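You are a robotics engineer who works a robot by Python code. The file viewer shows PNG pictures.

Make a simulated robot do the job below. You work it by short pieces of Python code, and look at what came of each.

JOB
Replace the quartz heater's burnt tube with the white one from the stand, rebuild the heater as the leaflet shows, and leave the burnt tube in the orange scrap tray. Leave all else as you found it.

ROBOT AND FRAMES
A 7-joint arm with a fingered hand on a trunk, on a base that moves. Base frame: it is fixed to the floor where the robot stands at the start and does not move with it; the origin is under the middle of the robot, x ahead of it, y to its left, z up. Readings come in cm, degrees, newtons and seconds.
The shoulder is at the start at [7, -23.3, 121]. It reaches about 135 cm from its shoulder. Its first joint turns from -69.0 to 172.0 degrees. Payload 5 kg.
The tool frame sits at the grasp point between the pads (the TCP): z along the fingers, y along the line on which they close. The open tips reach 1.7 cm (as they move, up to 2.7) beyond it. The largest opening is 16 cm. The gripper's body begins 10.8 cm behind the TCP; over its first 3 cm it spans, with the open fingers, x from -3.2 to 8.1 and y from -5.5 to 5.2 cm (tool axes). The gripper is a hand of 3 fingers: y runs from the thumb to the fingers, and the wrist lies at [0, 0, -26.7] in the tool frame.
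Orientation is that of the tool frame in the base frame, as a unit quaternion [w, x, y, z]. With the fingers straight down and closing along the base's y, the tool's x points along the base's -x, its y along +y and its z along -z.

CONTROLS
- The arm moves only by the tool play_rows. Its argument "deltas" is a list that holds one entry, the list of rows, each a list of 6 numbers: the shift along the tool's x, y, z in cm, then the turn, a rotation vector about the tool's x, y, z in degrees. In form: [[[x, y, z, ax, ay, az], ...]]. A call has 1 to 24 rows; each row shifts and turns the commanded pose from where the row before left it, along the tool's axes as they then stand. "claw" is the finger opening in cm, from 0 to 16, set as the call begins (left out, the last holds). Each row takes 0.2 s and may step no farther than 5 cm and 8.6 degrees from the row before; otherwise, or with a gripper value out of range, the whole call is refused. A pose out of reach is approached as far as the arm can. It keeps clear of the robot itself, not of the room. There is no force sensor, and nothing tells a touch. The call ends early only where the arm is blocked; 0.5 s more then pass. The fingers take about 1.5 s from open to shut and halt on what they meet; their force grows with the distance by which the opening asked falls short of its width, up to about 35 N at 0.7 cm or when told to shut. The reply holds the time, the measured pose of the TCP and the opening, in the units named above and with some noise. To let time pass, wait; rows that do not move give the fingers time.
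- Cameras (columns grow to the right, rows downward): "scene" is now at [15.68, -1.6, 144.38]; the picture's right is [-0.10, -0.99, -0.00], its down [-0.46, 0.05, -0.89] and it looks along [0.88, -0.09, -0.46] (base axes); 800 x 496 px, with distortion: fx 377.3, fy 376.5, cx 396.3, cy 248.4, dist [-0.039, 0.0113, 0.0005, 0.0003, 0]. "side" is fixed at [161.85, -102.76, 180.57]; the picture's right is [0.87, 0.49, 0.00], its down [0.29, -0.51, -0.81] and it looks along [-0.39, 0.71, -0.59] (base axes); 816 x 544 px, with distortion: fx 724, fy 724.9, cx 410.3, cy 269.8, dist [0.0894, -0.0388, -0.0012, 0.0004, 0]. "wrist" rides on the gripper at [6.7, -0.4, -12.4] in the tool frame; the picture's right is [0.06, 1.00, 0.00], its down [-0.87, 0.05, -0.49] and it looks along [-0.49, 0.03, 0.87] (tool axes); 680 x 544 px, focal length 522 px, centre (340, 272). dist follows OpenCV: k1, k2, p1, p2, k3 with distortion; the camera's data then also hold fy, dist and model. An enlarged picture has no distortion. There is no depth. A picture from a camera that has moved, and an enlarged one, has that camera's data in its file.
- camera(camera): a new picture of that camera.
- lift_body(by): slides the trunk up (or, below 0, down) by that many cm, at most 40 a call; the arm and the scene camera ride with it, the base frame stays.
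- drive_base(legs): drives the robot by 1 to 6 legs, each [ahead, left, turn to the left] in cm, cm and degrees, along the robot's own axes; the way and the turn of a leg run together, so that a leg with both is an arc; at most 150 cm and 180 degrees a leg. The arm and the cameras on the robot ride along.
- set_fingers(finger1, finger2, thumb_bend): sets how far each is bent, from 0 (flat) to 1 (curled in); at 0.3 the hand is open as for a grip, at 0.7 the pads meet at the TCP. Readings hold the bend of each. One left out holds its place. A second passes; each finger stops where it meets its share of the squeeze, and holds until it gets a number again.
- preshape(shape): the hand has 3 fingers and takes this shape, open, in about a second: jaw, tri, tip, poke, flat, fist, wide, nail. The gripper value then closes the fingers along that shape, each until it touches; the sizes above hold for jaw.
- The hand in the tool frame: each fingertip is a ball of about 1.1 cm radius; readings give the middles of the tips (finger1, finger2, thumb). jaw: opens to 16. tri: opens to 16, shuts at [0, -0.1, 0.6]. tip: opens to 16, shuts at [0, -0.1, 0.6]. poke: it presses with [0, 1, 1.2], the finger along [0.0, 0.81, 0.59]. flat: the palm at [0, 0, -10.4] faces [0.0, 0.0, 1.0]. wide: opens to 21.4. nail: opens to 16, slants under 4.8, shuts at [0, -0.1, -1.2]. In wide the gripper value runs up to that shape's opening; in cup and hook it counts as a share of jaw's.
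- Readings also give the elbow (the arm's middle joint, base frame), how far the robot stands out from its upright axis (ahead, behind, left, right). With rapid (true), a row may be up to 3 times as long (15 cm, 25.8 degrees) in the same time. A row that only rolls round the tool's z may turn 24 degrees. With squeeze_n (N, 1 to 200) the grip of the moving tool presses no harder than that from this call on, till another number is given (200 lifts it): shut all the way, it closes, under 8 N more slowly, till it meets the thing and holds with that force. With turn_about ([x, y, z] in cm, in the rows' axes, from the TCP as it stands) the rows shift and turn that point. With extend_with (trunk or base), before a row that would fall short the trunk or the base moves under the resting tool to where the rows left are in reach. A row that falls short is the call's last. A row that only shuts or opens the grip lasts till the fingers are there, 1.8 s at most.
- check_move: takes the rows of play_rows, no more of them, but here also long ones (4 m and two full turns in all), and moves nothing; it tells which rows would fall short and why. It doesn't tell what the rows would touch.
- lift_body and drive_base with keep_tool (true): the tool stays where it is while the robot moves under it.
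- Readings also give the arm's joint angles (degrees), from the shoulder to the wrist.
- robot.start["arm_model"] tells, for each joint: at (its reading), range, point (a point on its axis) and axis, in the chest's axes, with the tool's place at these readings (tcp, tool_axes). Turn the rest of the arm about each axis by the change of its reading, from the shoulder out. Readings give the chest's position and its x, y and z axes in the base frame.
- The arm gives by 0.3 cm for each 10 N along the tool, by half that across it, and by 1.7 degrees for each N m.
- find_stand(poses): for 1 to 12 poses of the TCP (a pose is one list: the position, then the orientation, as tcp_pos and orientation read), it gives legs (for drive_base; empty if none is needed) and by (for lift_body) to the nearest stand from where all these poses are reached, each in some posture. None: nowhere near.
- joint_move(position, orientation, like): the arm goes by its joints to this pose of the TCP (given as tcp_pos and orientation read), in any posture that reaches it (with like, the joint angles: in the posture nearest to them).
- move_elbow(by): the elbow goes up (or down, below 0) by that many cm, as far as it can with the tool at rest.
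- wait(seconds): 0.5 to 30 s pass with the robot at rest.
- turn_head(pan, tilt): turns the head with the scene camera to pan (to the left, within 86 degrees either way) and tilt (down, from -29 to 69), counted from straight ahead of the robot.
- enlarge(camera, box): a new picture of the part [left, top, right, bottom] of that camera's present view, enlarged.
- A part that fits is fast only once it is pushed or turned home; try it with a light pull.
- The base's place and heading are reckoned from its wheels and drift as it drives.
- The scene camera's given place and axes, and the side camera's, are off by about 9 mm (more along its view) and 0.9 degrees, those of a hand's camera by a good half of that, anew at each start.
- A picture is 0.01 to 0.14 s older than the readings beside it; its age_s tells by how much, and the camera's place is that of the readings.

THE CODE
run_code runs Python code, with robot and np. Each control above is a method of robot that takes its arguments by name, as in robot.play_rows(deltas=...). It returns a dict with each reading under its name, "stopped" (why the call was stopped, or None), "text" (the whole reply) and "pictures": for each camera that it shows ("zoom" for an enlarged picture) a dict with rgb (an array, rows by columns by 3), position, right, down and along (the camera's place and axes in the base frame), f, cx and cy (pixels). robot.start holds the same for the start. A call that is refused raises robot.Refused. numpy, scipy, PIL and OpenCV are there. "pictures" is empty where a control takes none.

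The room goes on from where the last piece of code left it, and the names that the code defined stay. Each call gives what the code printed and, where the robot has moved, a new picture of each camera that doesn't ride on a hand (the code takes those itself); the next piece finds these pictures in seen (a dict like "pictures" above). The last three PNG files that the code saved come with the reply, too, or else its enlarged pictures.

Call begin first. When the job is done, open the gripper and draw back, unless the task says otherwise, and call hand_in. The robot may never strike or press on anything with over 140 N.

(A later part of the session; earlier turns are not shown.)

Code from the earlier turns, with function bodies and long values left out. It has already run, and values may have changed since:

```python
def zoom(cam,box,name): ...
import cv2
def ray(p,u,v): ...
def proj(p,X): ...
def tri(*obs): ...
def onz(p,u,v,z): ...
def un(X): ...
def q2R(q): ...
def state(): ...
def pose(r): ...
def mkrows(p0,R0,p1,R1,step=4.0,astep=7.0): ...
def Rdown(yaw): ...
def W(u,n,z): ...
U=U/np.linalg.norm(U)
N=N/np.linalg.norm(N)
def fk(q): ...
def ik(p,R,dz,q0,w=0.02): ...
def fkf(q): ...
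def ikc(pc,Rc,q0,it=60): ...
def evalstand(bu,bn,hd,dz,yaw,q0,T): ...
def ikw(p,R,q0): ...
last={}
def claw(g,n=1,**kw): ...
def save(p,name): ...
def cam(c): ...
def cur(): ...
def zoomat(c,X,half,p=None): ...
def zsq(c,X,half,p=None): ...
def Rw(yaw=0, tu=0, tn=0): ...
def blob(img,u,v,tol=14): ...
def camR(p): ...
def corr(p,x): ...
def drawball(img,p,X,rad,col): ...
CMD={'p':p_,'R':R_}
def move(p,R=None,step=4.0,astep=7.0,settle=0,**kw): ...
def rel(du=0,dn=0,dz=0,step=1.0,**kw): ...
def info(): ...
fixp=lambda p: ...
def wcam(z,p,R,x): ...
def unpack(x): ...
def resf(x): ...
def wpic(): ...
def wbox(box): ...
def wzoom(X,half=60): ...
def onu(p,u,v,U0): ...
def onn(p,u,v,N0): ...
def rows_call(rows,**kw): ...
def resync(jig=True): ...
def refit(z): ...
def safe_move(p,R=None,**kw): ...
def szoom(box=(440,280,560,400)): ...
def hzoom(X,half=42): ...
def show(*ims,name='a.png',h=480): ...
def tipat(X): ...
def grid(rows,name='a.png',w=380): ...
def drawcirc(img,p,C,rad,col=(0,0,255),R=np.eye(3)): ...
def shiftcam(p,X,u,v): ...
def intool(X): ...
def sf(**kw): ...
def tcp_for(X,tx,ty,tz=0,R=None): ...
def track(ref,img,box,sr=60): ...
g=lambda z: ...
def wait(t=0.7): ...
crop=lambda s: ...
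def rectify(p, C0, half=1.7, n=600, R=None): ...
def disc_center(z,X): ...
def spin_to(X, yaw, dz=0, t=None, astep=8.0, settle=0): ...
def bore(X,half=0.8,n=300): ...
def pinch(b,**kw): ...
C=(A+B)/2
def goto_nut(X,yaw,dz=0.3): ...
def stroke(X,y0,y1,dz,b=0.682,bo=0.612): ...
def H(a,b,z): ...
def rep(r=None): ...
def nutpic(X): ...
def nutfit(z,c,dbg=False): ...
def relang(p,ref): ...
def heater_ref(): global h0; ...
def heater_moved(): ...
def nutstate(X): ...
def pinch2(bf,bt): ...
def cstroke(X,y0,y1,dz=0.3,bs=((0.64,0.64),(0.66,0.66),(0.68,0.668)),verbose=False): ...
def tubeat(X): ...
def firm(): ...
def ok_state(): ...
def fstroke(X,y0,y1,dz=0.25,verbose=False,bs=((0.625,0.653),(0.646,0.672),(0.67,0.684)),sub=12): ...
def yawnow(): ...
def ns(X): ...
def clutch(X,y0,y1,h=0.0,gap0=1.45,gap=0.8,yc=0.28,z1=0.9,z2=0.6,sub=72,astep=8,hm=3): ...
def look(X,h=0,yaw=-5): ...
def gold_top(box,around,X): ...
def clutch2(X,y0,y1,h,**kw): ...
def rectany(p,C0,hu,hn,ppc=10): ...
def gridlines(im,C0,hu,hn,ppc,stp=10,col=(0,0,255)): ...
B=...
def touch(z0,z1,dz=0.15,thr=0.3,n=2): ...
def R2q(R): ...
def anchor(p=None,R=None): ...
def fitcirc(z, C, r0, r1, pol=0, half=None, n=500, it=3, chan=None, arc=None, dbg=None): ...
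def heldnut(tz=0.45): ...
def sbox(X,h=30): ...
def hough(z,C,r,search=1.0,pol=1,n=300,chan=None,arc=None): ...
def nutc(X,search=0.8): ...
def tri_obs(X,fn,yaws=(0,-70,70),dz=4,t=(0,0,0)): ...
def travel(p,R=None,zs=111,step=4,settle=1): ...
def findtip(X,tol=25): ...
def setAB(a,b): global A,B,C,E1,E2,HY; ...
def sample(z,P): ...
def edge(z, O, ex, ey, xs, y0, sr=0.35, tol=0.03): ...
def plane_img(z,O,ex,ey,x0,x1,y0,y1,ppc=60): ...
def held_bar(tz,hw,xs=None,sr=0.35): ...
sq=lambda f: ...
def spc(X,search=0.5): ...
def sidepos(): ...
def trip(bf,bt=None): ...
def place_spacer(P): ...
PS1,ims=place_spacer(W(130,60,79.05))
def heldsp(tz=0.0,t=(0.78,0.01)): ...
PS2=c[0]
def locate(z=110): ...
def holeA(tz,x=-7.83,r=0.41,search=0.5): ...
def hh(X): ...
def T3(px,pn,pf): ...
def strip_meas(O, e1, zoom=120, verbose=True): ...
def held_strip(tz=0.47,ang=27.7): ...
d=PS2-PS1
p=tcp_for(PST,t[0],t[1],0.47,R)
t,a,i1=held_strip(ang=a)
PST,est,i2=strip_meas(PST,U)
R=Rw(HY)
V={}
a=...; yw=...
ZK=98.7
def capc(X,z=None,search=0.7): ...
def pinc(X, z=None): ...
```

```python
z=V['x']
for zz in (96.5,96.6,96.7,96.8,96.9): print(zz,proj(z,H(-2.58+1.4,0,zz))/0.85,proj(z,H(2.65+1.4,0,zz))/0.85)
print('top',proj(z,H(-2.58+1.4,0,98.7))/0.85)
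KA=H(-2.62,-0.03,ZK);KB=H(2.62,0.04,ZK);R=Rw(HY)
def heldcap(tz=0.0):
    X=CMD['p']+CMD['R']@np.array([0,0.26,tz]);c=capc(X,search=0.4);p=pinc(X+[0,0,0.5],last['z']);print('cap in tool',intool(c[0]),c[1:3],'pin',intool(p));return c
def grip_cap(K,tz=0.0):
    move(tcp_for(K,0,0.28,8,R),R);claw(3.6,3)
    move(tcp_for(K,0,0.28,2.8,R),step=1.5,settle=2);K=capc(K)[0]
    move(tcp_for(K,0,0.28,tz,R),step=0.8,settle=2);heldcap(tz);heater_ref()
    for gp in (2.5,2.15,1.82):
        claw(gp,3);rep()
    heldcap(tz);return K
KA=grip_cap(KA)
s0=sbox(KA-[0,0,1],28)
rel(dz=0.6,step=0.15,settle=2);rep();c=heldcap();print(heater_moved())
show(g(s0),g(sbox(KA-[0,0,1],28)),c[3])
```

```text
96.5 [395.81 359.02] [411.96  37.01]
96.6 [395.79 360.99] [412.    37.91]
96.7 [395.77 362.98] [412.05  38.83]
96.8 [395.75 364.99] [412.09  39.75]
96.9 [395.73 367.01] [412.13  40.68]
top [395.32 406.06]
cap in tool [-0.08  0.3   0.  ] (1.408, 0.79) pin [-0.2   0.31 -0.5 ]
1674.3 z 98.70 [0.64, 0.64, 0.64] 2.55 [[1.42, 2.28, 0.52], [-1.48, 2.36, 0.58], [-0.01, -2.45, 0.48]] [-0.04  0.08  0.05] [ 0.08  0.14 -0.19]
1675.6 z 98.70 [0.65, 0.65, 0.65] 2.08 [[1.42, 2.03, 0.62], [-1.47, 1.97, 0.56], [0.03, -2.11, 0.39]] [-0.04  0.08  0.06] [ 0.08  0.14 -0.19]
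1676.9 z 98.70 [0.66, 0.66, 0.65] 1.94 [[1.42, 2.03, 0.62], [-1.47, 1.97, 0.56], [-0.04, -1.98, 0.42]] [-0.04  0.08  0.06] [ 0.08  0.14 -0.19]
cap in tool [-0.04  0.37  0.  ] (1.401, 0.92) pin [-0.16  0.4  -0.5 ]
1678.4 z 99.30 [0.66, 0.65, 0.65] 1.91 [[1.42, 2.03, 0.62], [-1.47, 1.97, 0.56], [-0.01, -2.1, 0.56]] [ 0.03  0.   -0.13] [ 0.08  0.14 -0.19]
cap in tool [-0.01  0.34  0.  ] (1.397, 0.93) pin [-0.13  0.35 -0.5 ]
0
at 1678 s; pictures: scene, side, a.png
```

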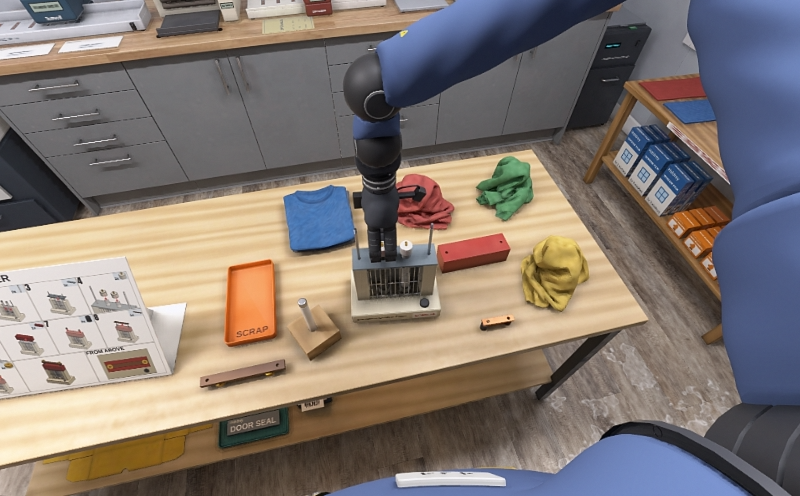

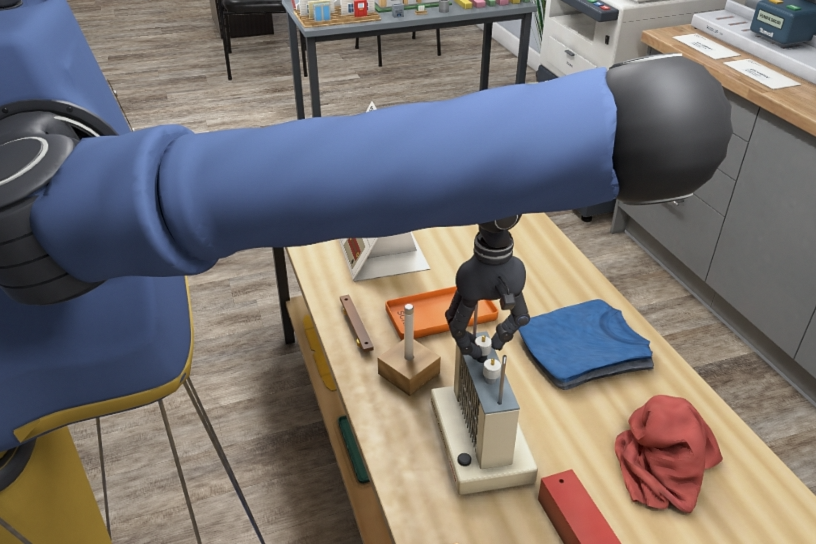

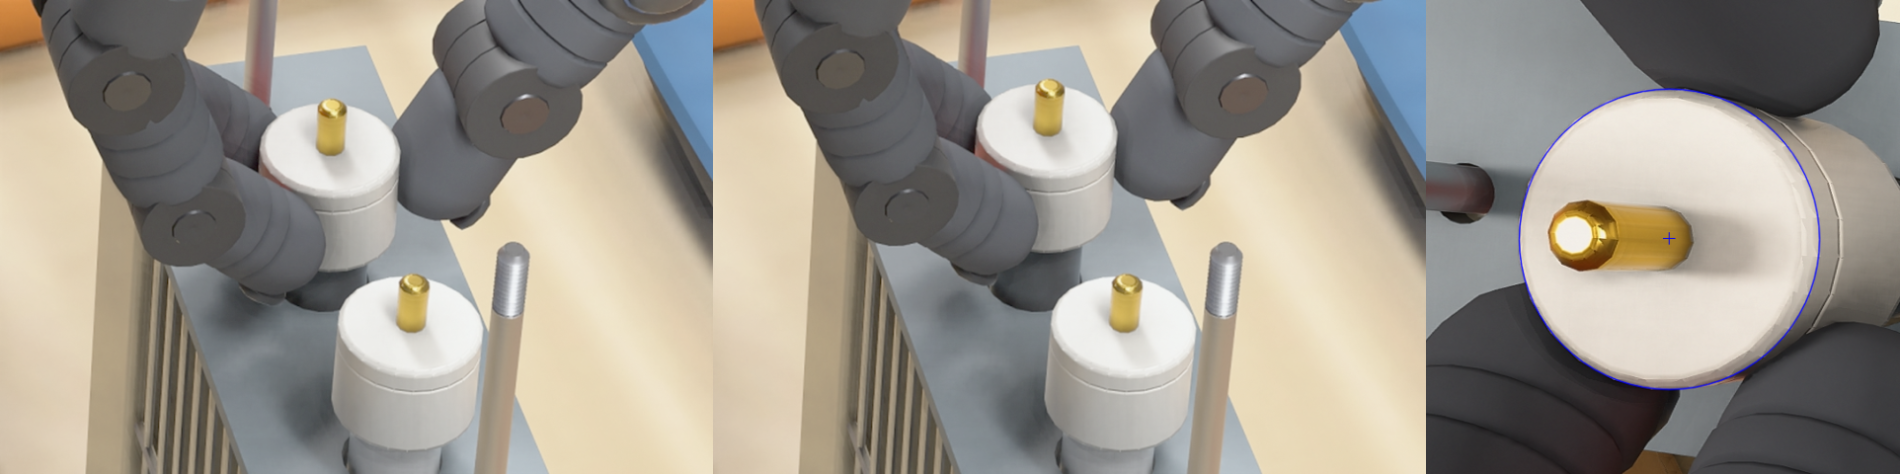

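```python
rel(dz=1.0,step=0.2,settle=1);s0=sbox(KA-[0,0,1],28)
rel(dz=1.6,step=0.3,settle=2);rep();c=heldcap();print(heater_moved())
show(g(s0),g(sbox(KA-[0,0,0],28)),g(hzoom(H(0,0,93),45)))
```

```text
1681.9 z 101.90 [0.66, 0.66, 0.65] 2.01 [[1.47, 1.84, 0.64], [-1.47, 1.97, 0.56], [0.0, -1.99, 0.38]] [-0.01  0.13 -0.03] [ 0.08  0.14 -0.19]
cap in tool [-0.03  0.35  0.  ] (1.412, 0.93) pin [-0.14  0.37 -0.5 ]
0
at 1682 s; pictures: scene, side, a.png
```

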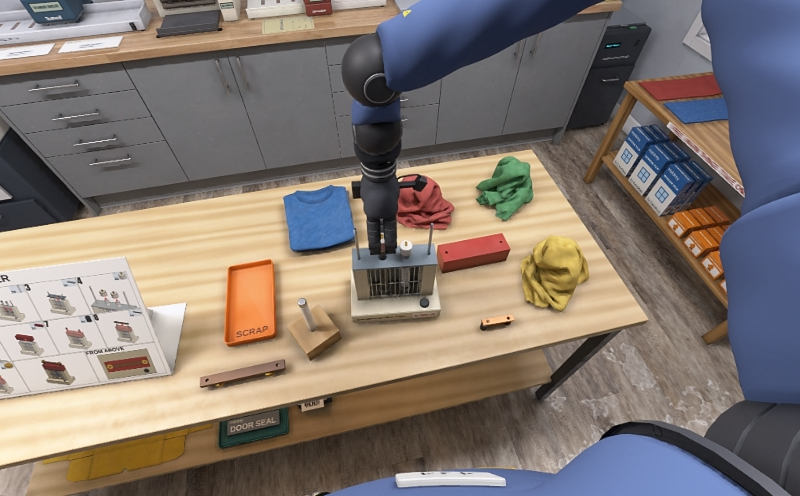

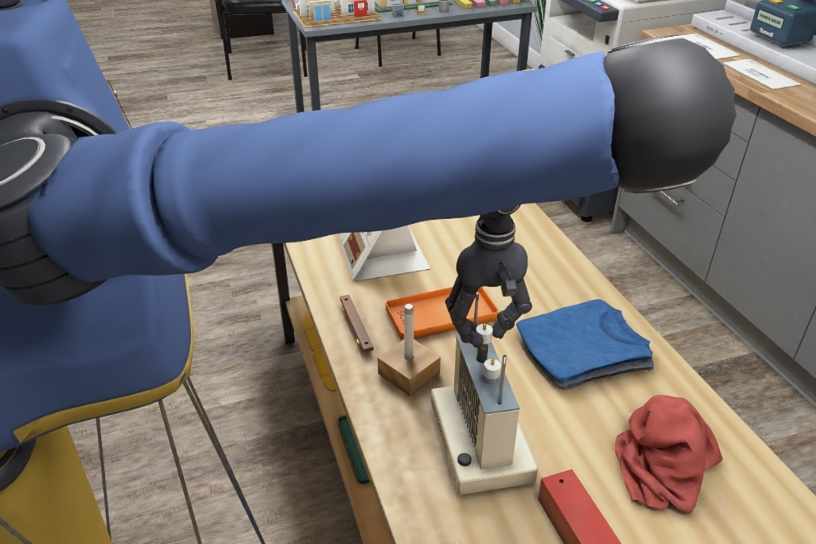

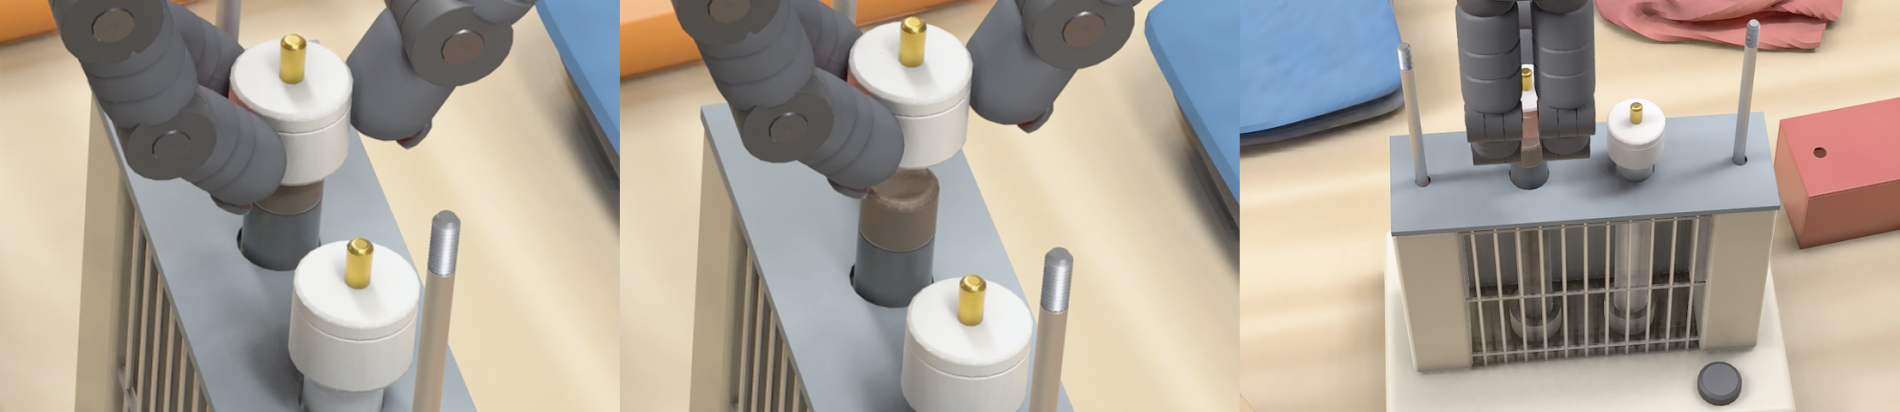

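```python
def park_cap(P):
    t=intool(heldcap()[0]);move(np.r_[CMD['p'][:2],109.5],step=1.5);R=Rw(0);p=tcp_for(P,t[0],t[1],0,R)
    safe_move(np.r_[p[:2],109.5],R,step=3);safe_move(np.r_[p[:2],81],R,step=3,settle=1);heldcap()
    move(np.r_[p[:2],79.3],step=0.5);move(np.r_[p[:2],78.92],step=0.12,settle=2);rep();c=heldcap()
    claw(2.15,2);claw(2.6,2);claw(3.4,2)
    rel(dz=3,step=0.7,settle=2);c2=capc(P);print('parked',un(c2[0]),c2[1:3]);return c2[0],[c[3],c2[3]]
PKA,ims=park_cap(W(129.5,68.5,78.85))
R=Rw(HY);travel(tcp_for(KB,0,0.28,11,R),R);anchor()
KB=grip_cap(KB)
rel(dz=1.6,step=0.2,settle=1);heldcap();rel(dz=1.6,step=0.3,settle=2);c=heldcap();print(heater_moved())
show(*ims,g(sbox(KB,28)),g(hzoom(H(0,0,93),45)))
```

```text
cap in tool [-0.03  0.35  0.  ] (1.411, 0.92) pin [-0.14  0.37 -0.5 ]
cap in tool [-0.01  0.35  0.  ] (1.408, 0.87) pin [-0.11  0.37 -0.5 ]
1691.5 z 78.92 [0.66, 0.65, 0.65] 1.94 [[1.49, 2.03, 0.61], [-1.47, 1.97, 0.56], [-0.03, -2.02, 0.41]] [-0.12 -0.1  -0.08] [-0.08  0.21 -0.14]
cap in tool [-0.03  0.38  0.  ] (1.407, 0.89) pin [-0.15  0.41 -0.5 ]
parked [129.53  68.6   78.85] (1.396, 0.93)
anchor [-0.08  0.01 -0.01] [-0.07  0.22  0.17] [113.2, 34.7, -116.2, 123.8, -69.2, 8.7, 3.3]
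cap in tool [-0.08  0.29  0.  ] (1.405, 0.77) pin [-0.2   0.29 -0.5 ]
1707.8 z 98.70 [0.65, 0.65, 0.64] 2.33 [[1.5, 1.96, 0.63], [-1.51, 1.96, 0.68], [0.03, -2.12, 0.42]] [ 0.01 -0.04  0.05] [-0.1   0.33  0.17]
1708.9 z 98.70 [0.66, 0.66, 0.65] 2.19 [[1.5, 1.96, 0.63], [-1.51, 1.96, 0.68], [0.03, -2.12, 0.42]] [ 0.01 -0.04  0.05] [-0.1   0.33  0.17]
1710.2 z 98.70 [0.66, 0.66, 0.65] 1.96 [[1.53, 1.92, 0.64], [-1.55, 1.84, 0.53], [0.08, -1.99, 0.42]] [ 0.01 -0.04  0.06] [-0.1   0.33  0.17]
cap in tool [0.04 0.32 0.  ] (1.395, 0.86) pin [-0.07  0.33 -0.5 ]
cap in tool [0.07 0.35 0.  ] (1.395, 0.91) pin [-0.03  0.36 -0.5 ]
cap in tool [0.07 0.32 0.  ] (1.402, 0.88) pin [-0.02  0.33 -0.5 ]
0
at 1715 s; pictures: scene, side, a.png
```

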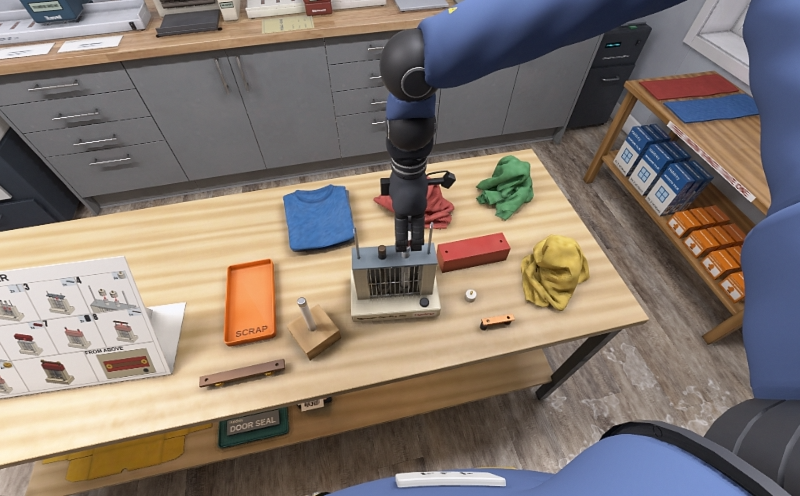

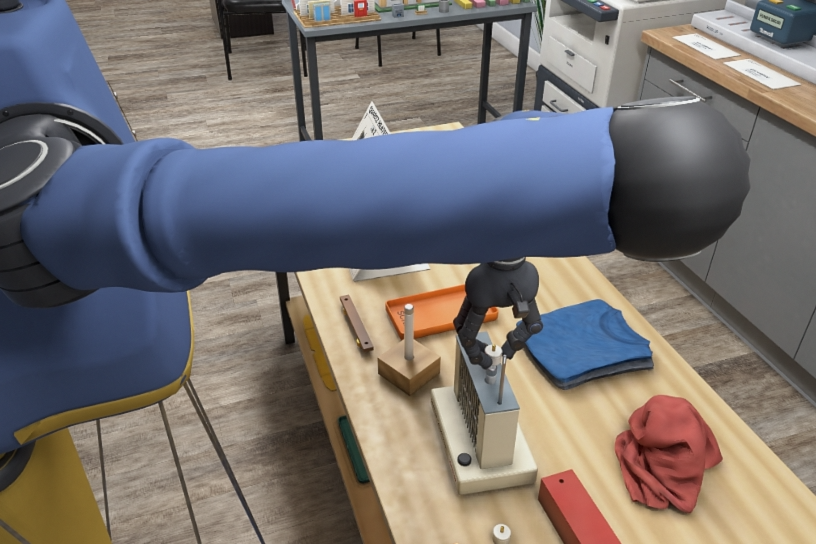

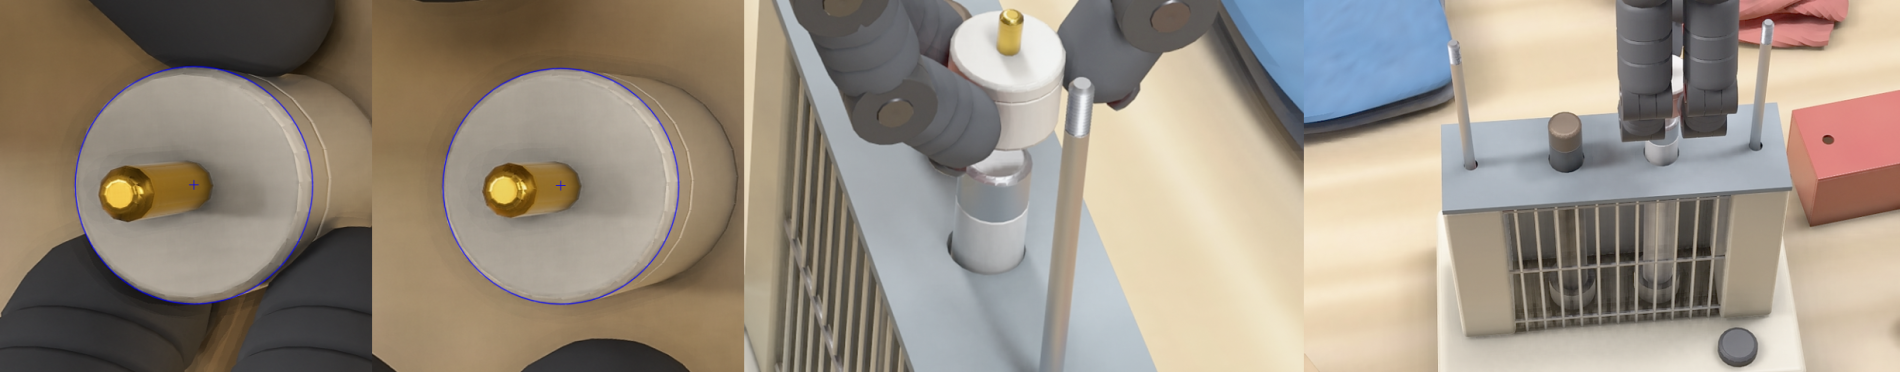

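```python
PKB,ims=park_cap(W(137,68.5,78.85))
R=Rw(HY);travel(H(4.3,0,111),R);claw(8,4);anchor();locate()
V={}
for name,a,b,zz,yw in (('n',0,2,108.5,85),('f',0,-2,108.5,-85),('x',2,0,108.5,0)):
    move(H(a,b,zz),Rw(HY+yw),settle=3);V[name]=wzoom(H(0,0,95),200)
grid([[V['x'],V['n']],[V['f'],cv2.resize(g(sbox(H(0,0,94),50)),(680,544))]],w=850)
```

```text
cap in tool [0.07 0.32 0.  ] (1.402, 0.88) pin [-0.02  0.33 -0.5 ]
cap in tool [0.1  0.31 0.  ] (1.397, 0.84) pin [ 0.01  0.32 -0.5 ]
1725.1 z 78.92 [0.66, 0.66, 0.65] 2.03 [[1.51, 1.99, 0.63], [-1.55, 1.84, 0.53], [-0.03, -2.11, 0.39]] [-0.1   0.08 -0.04] [-0.17 -0.19  0.01]
cap in tool [0.06 0.32 0.  ] (1.395, 0.91) pin [-0.04  0.33 -0.5 ]
parked [136.89  68.7   78.85] (1.393, 0.98)
anchor [ 0.   -0.01  0.08] [0.1  0.13 0.17] [113.8, 36.9, -115.2, 125.0, -70.8, 9.2, 2.5]
A [102.66  74.42 105.46] B [118.08  72.17 105.46] yaw -8.3 len 15.58
at 1752 s; pictures: scene, side, a.png
```

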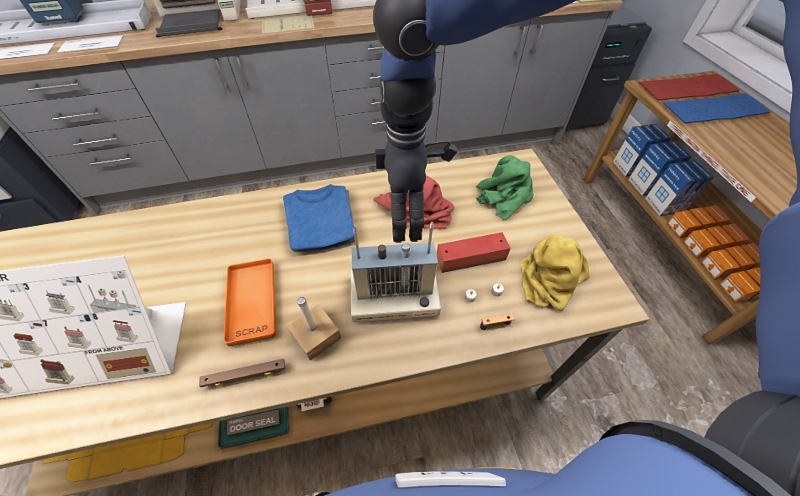

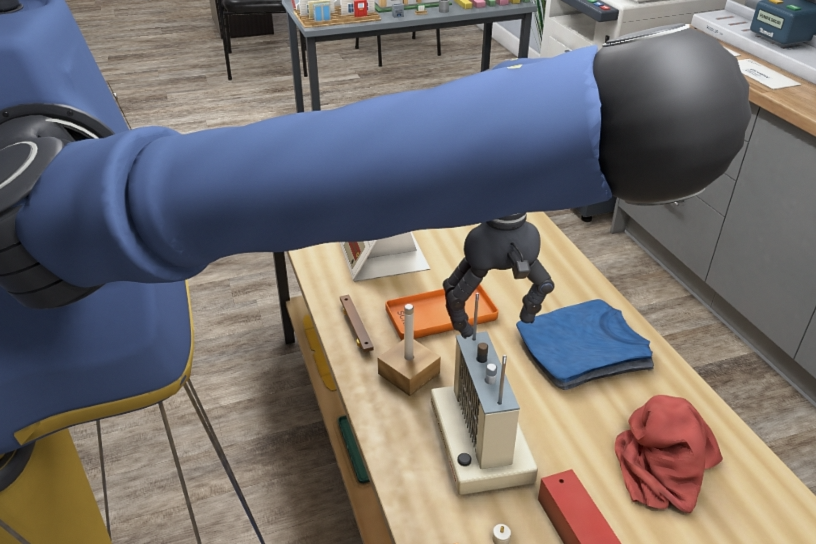

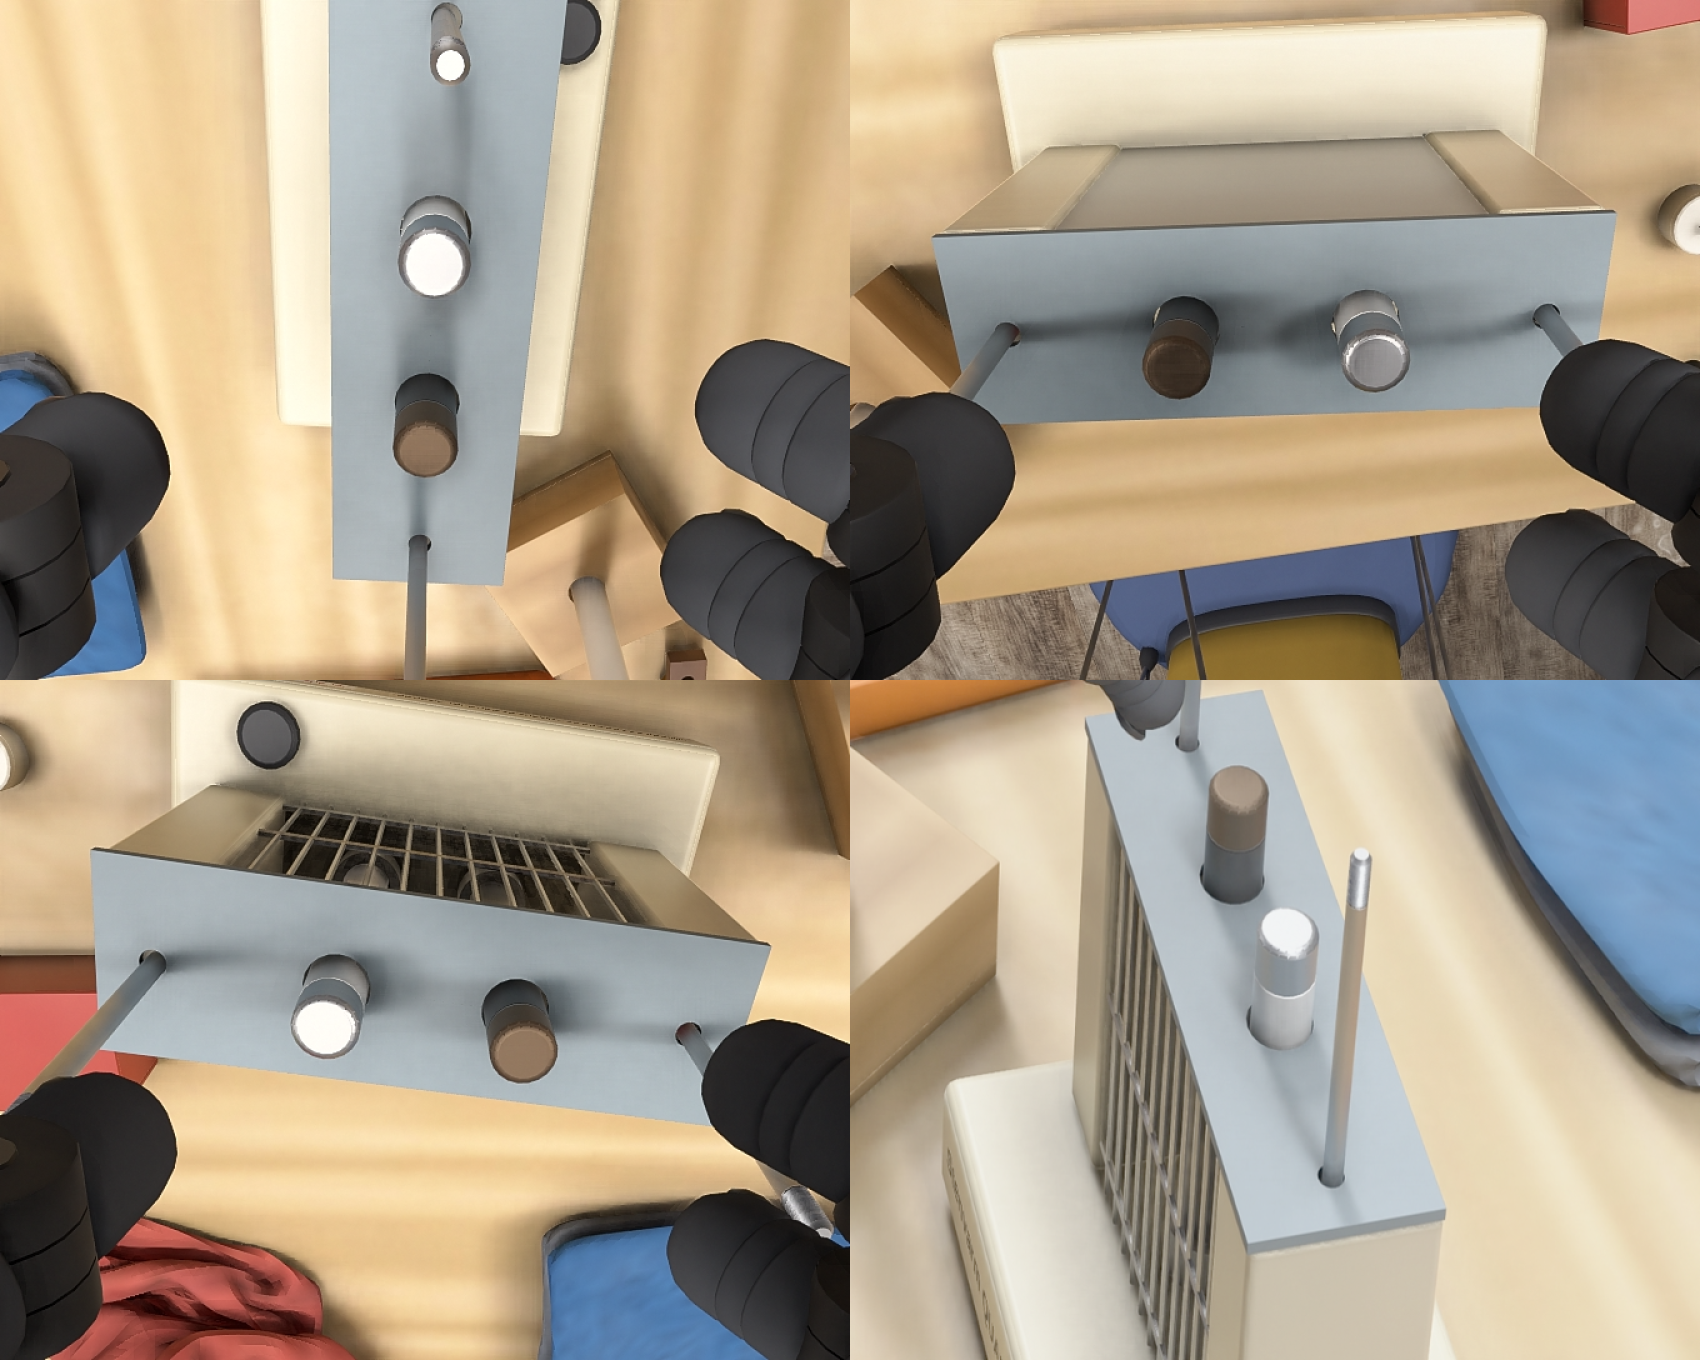

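```python
def T(**kw):
    off=dict(x=(0,0),n=(850,0),f=(0,680))
    P,r=tri(*[(V[k],(v[0]-off[k][0])*.8,(v[1]-off[k][1])*.8) for k,v in kw.items()]);return hh(P),r
print('burnt',T(x=(426,448),n=(1175,365),f=(523,1050)));print('white',T(x=(434,261),n=(1374,360),f=(326,1026)))
print('A+',T(x=(333,578),n=(934,237)),'A-',T(x=(503,585),f=(770,946)))
def onE2(k,u,v,b):
    off=dict(x=(0,0),n=(850,0),f=(0,680))[k];o,d=ray(V[k],(u-off[0])*.8,(v-off[1])*.8);return hh(o+d*(b-(o-C)@E2)/(d@E2))
def onZ(k,u,v,z):
    off=dict(x=(0,0),n=(850,0),f=(0,680))[k];return hh(onz(V[k],(u-off[0])*.8,(v-off[1])*.8,z))
print(onE2('n',1048,146,2.9),onE2('n',1499,130,2.9),onE2('f',214,785,-2.9),onE2('f',657,850,-2.9))
ims=[plane_img(V[k],H(0,0,80.0),E1,E2,-11,11,-7,7,40) for k in 'nf']+[plane_img(V[k],H(0,0,95.18),E1,E2,-11,11,-7,7,40) for k in 'nf']
grid([ims[:2],ims[2:]],w=880)
```

```text
burnt (array([-2.62, -0.1 , 98.1 ]), [0.08, 0.05, 0.05])
white (array([ 2.59, -0.08, 98.14]), [0.07, 0.03, 0.05])
A+ (array([-9.39,  2.71, 95.13]), [0.05, 0.05]) A- (array([-9.16, -3.05, 95.6 ]), [0.06, 0.06])
[-9.04  2.9  82.21] [ 8.98  2.9  82.5 ] [ 8.91 -2.9  82.24] [-8.98 -2.9  82.32]
at 1752 s; pictures: a.png
```

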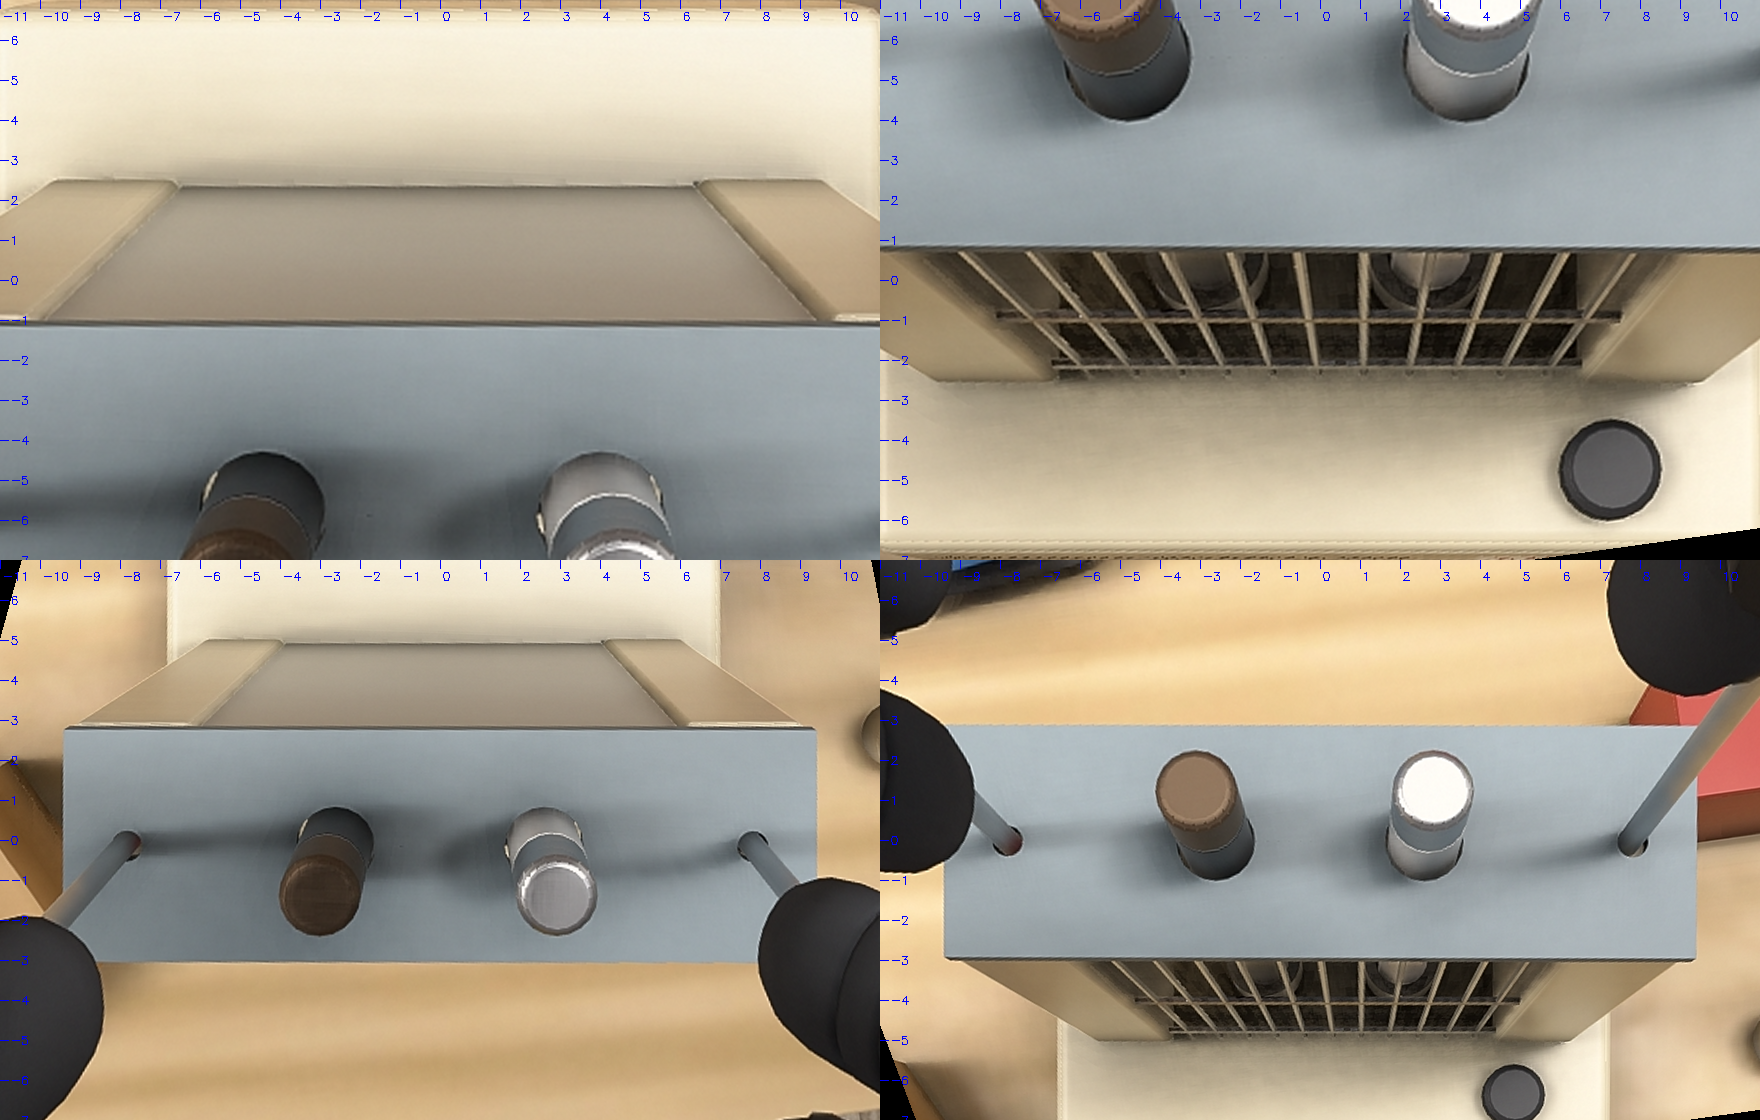

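```python
ZPL=95.18;R=Rw(HY);XO=-0.7
move(H(XO,0,108.5),R);claw(7.4,2);move(H(XO,0,99),step=2,settle=2)
xsP=np.r_[np.arange(-7,-4.5,0.2),np.arange(3.5,6,0.15)]
w,O,m,yw=held_bar(99-ZPL,2.9,xsP)
move(H(XO,-m,96.6),Rw(HY-yw),step=1,settle=2);s0=sbox(B+[0,0,1],30);rep()
move(np.r_[CMD['p'][:2],95.6],step=0.4,settle=2);tzP=95.6-ZPL;rep();w,O,m,yw=held_bar(tzP,2.9,xsP)
show(plane_img(w,O,CMD['R'][:,0],-CMD['R'][:,1],-10.5,8,-4.5,4.5,50),g(sbox(H(2,0,100),55)),g(hzoom(H(3,0,100),55)))
```

```text
edges (2.971, -0.23, 1.0) (-2.866, -0.21, 1.0) mid 0.052 yaw -0.22 width 5.837
1756.9 z 96.60 [0.52, 0.52, 0.52] 7.35 [[1.5, 4.67, 0.55], [-1.41, 4.79, 0.59], [-0.05, -4.91, 0.48]] [ 0.09  0.04 -0.03] [-0.07  0.22  0.13]
1758.1 z 95.60 [0.52, 0.52, 0.52] 7.35 [[1.5, 4.67, 0.55], [-1.41, 4.79, 0.59], [-0.05, -4.91, 0.48]] [ 0.1  -0.05 -0.03] [-0.07  0.22  0.13]
edges (2.976, 0.29, 1.0) (-2.868, 0.3, 1.0) mid 0.054 yaw 0.29 width 5.844
at 1758 s; pictures: scene, side, a.png
```

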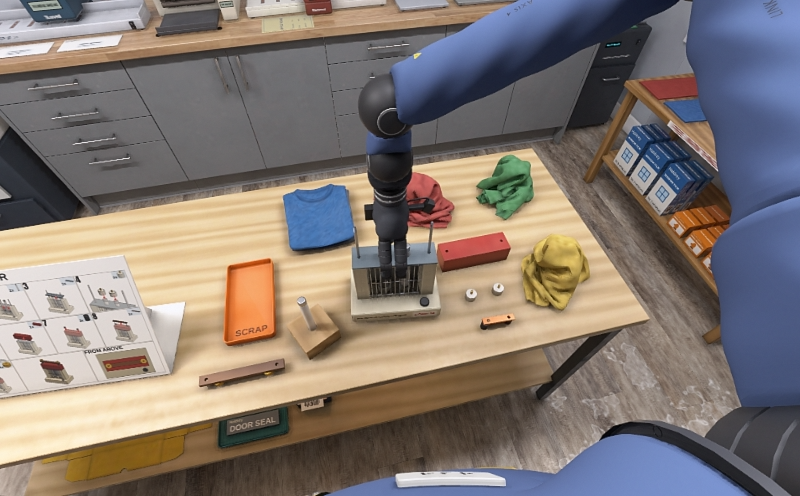

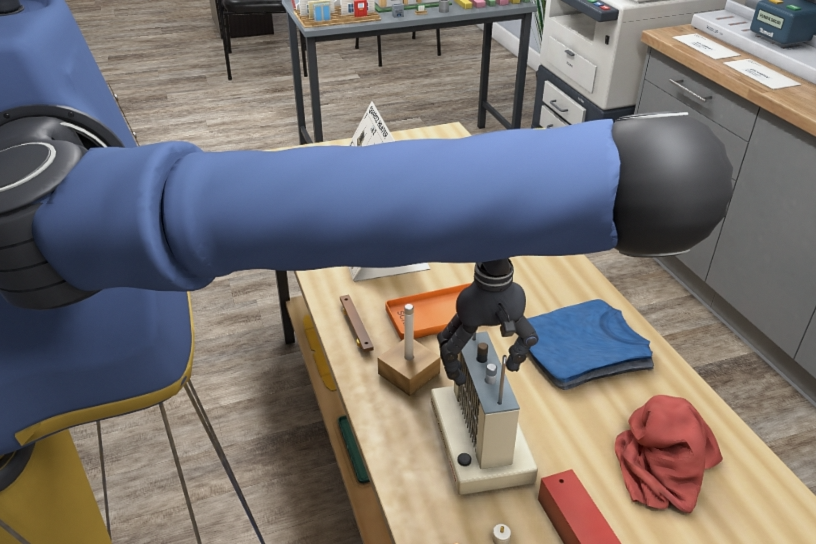

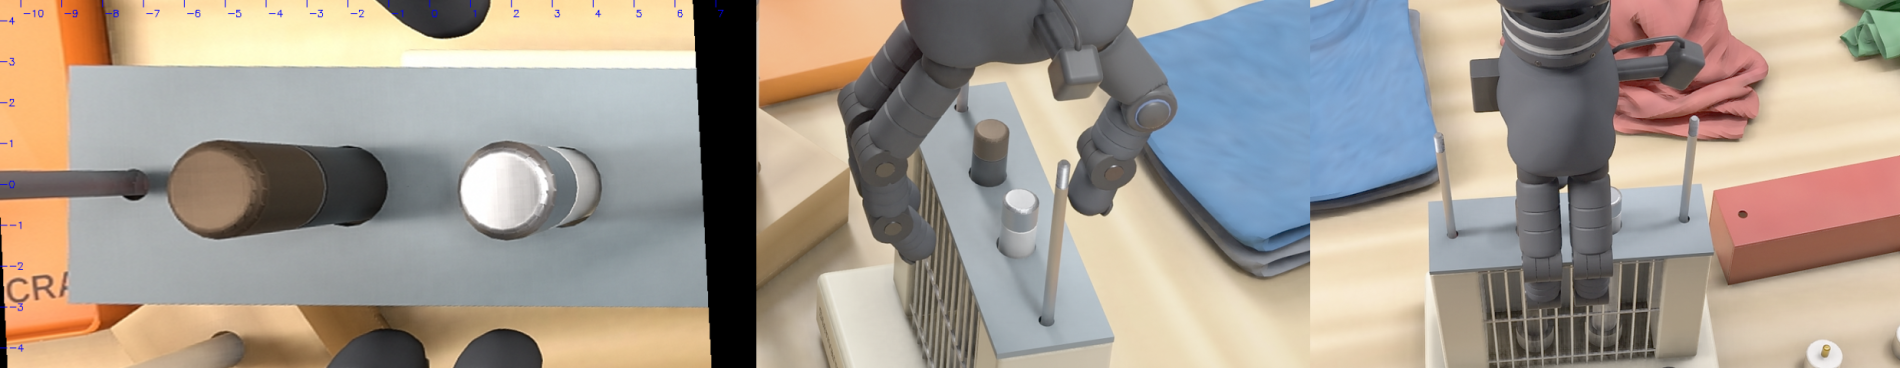

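```python
move(CMD['p']+CMD['R'][:,1]*0.04,Rw(HY+0.05),settle=2);heater_ref();held_bar(tzP,2.9,xsP)
for gp in (6.3,5.95,5.62,5.3):
    claw(gp,3);rep()
held_bar(tzP,2.9,xsP)
rel(dz=0.5,step=0.1,settle=2);rep();w,O,_,_=held_bar(tzP,2.9,xsP);print(heater_moved())
show(plane_img(w,O,CMD['R'][:,0],-CMD['R'][:,1],-10.5,8,-4.5,4.5,50),g(sbox(H(2,0,96),45)),g(hzoom(H(0,0,96),45)))
```

```text
edges (2.995, 0.3, 1.0) (-2.864, 0.3, 1.0) mid 0.066 yaw 0.30 width 5.859
1760.0 z 95.60 [0.54, 0.54, 0.55] 6.24 [[1.49, 4.19, 0.67], [-1.51, 4.2, 0.58], [0.05, -4.32, 0.53]] [ 0.11 -0.01 -0.03] [-0.07  0.22  0.3 ]
1760.8 z 95.60 [0.55, 0.55, 0.55] 5.92 [[1.54, 4.05, 0.57], [-1.47, 3.98, 0.61], [-0.01, -4.18, 0.57]] [ 0.1  -0.01 -0.03] [-0.07  0.22  0.3 ]
1761.8 z 95.60 [0.56, 0.56, 0.56] 5.74 [[1.49, 3.87, 0.64], [-1.54, 3.93, 0.65], [-0.07, -4.02, 0.53]] [ 0.11 -0.01 -0.04] [-0.07  0.22  0.3 ]
1763.1 z 95.60 [0.56, 0.56, 0.57] 5.33 [[1.47, 3.79, 0.67], [-1.49, 3.83, 0.67], [-0.04, -3.95, 0.51]] [ 0.11 -0.01 -0.03] [-0.07  0.22  0.3 ]
edges (2.937, 0.37, 0.97) (-2.917, 0.34, 1.0) mid 0.010 yaw 0.35 width 5.854
1764.8 z 96.10 [0.57, 0.57, 0.56] 5.47 [[1.46, 3.76, 0.6], [-1.52, 3.8, 0.56], [0.0, -3.74, 0.47]] [-0.04  0.07 -0.17] [-0.07  0.22  0.3 ]
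edges (2.965, 0.07, 0.97) (-2.925, 0.56, 1.0) mid 0.020 yaw 0.32 width 5.890
0
at 1765 s; pictures: scene, side, a.png
```

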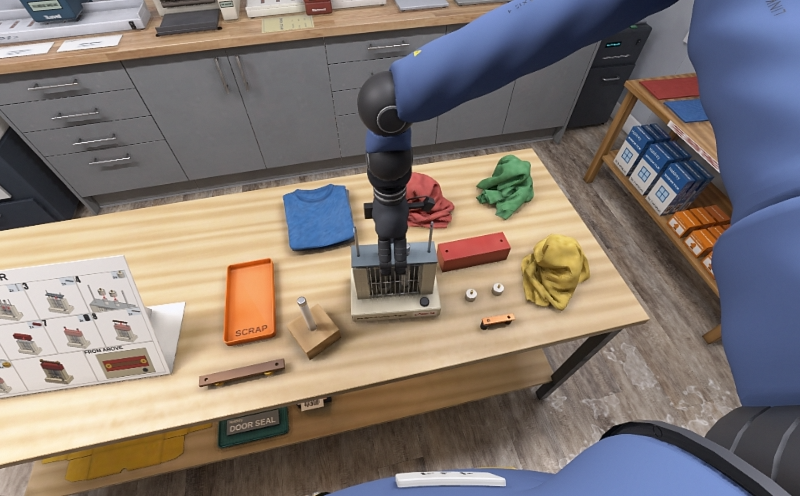

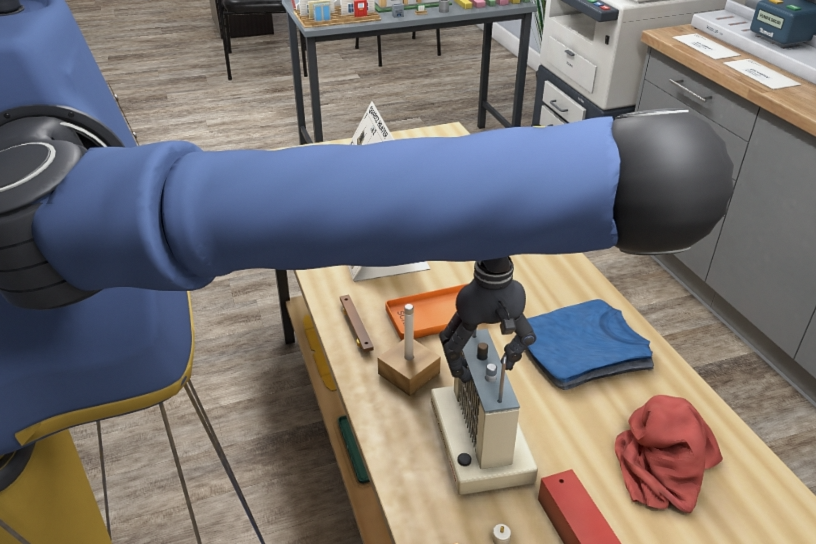

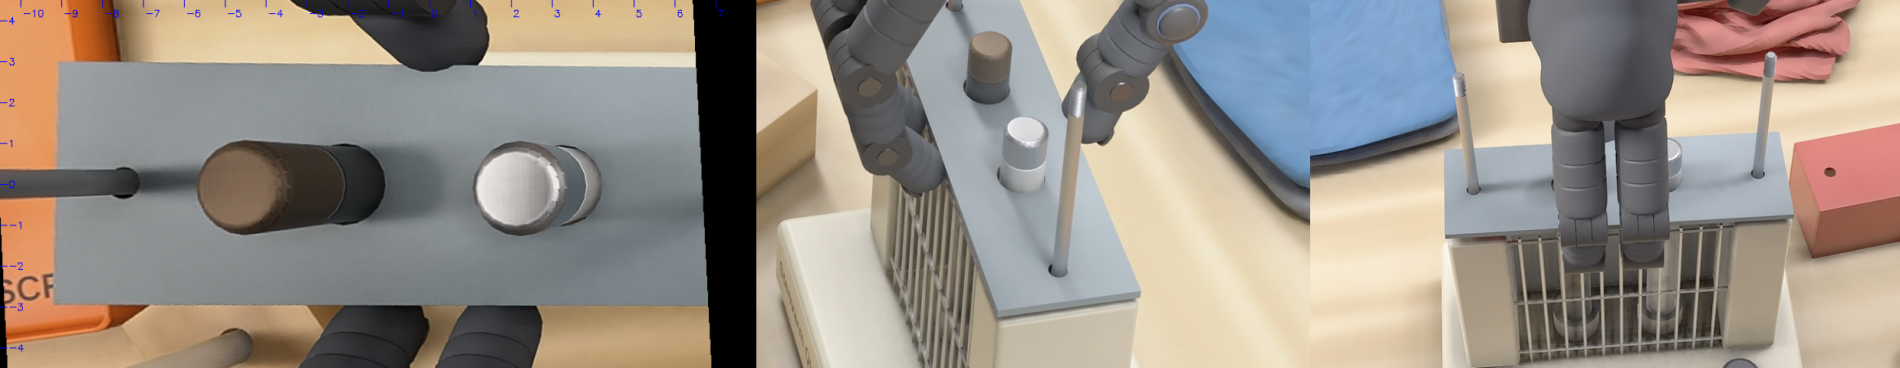

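```python
def held_plate(tz=None):
    tz=tzP if tz is None else tz
    w,O,m,yw=held_bar(tz,2.9,xsP);R=CMD['R']
    e=edge(w,O,R[:,1],R[:,0],np.r_[np.arange(-2.6,-0.7,0.1),np.arange(0.7,2.6,0.1)],-9.0,0.55);print('   left end',e)
    return plane_img(w,O,R[:,0],-R[:,1],-10.5,8,-4.5,4.5,50)
held_plate();wait(3);held_plate()
rel(dz=1.5,step=0.2,settle=1);held_plate();s0=sbox(H(2,0,96),45)
rel(dz=2.0,step=0.2,settle=2);i=held_plate();rep();print(heater_moved())
show(i,g(sbox(H(2,0,97),45)),g(hzoom(H(0,0,96),45)))
```

```text
edges (2.965, 0.08, 0.97) (-2.925, 0.56, 1.0) mid 0.020 yaw 0.32 width 5.890
   left end (-9.147, -1.36, 0.92)
edges (2.964, 0.07, 0.97) (-2.928, 0.54, 1.0) mid 0.018 yaw 0.31 width 5.892
   left end (-9.156, -1.35, 0.92)
edges (2.93, -0.22, 0.97) (-2.953, 0.66, 1.0) mid -0.011 yaw 0.22 width 5.883
   left end (-9.304, -1.95, 0.95)
edges (2.965, -0.49, 0.9) (-2.917, 0.86, 1.0) mid 0.024 yaw 0.18 width 5.882
   left end (-9.515, -0.59, 0.89)
1773.0 z 99.60 [0.56, 0.57, 0.57] 5.39 [[1.5, 3.75, 0.56], [-1.51, 3.67, 0.66], [0.04, -3.9, 0.48]] [ 0.06  0.1  -0.04] [-0.07  0.22  0.3 ]
0
at 1773 s; pictures: scene, side, a.png
```

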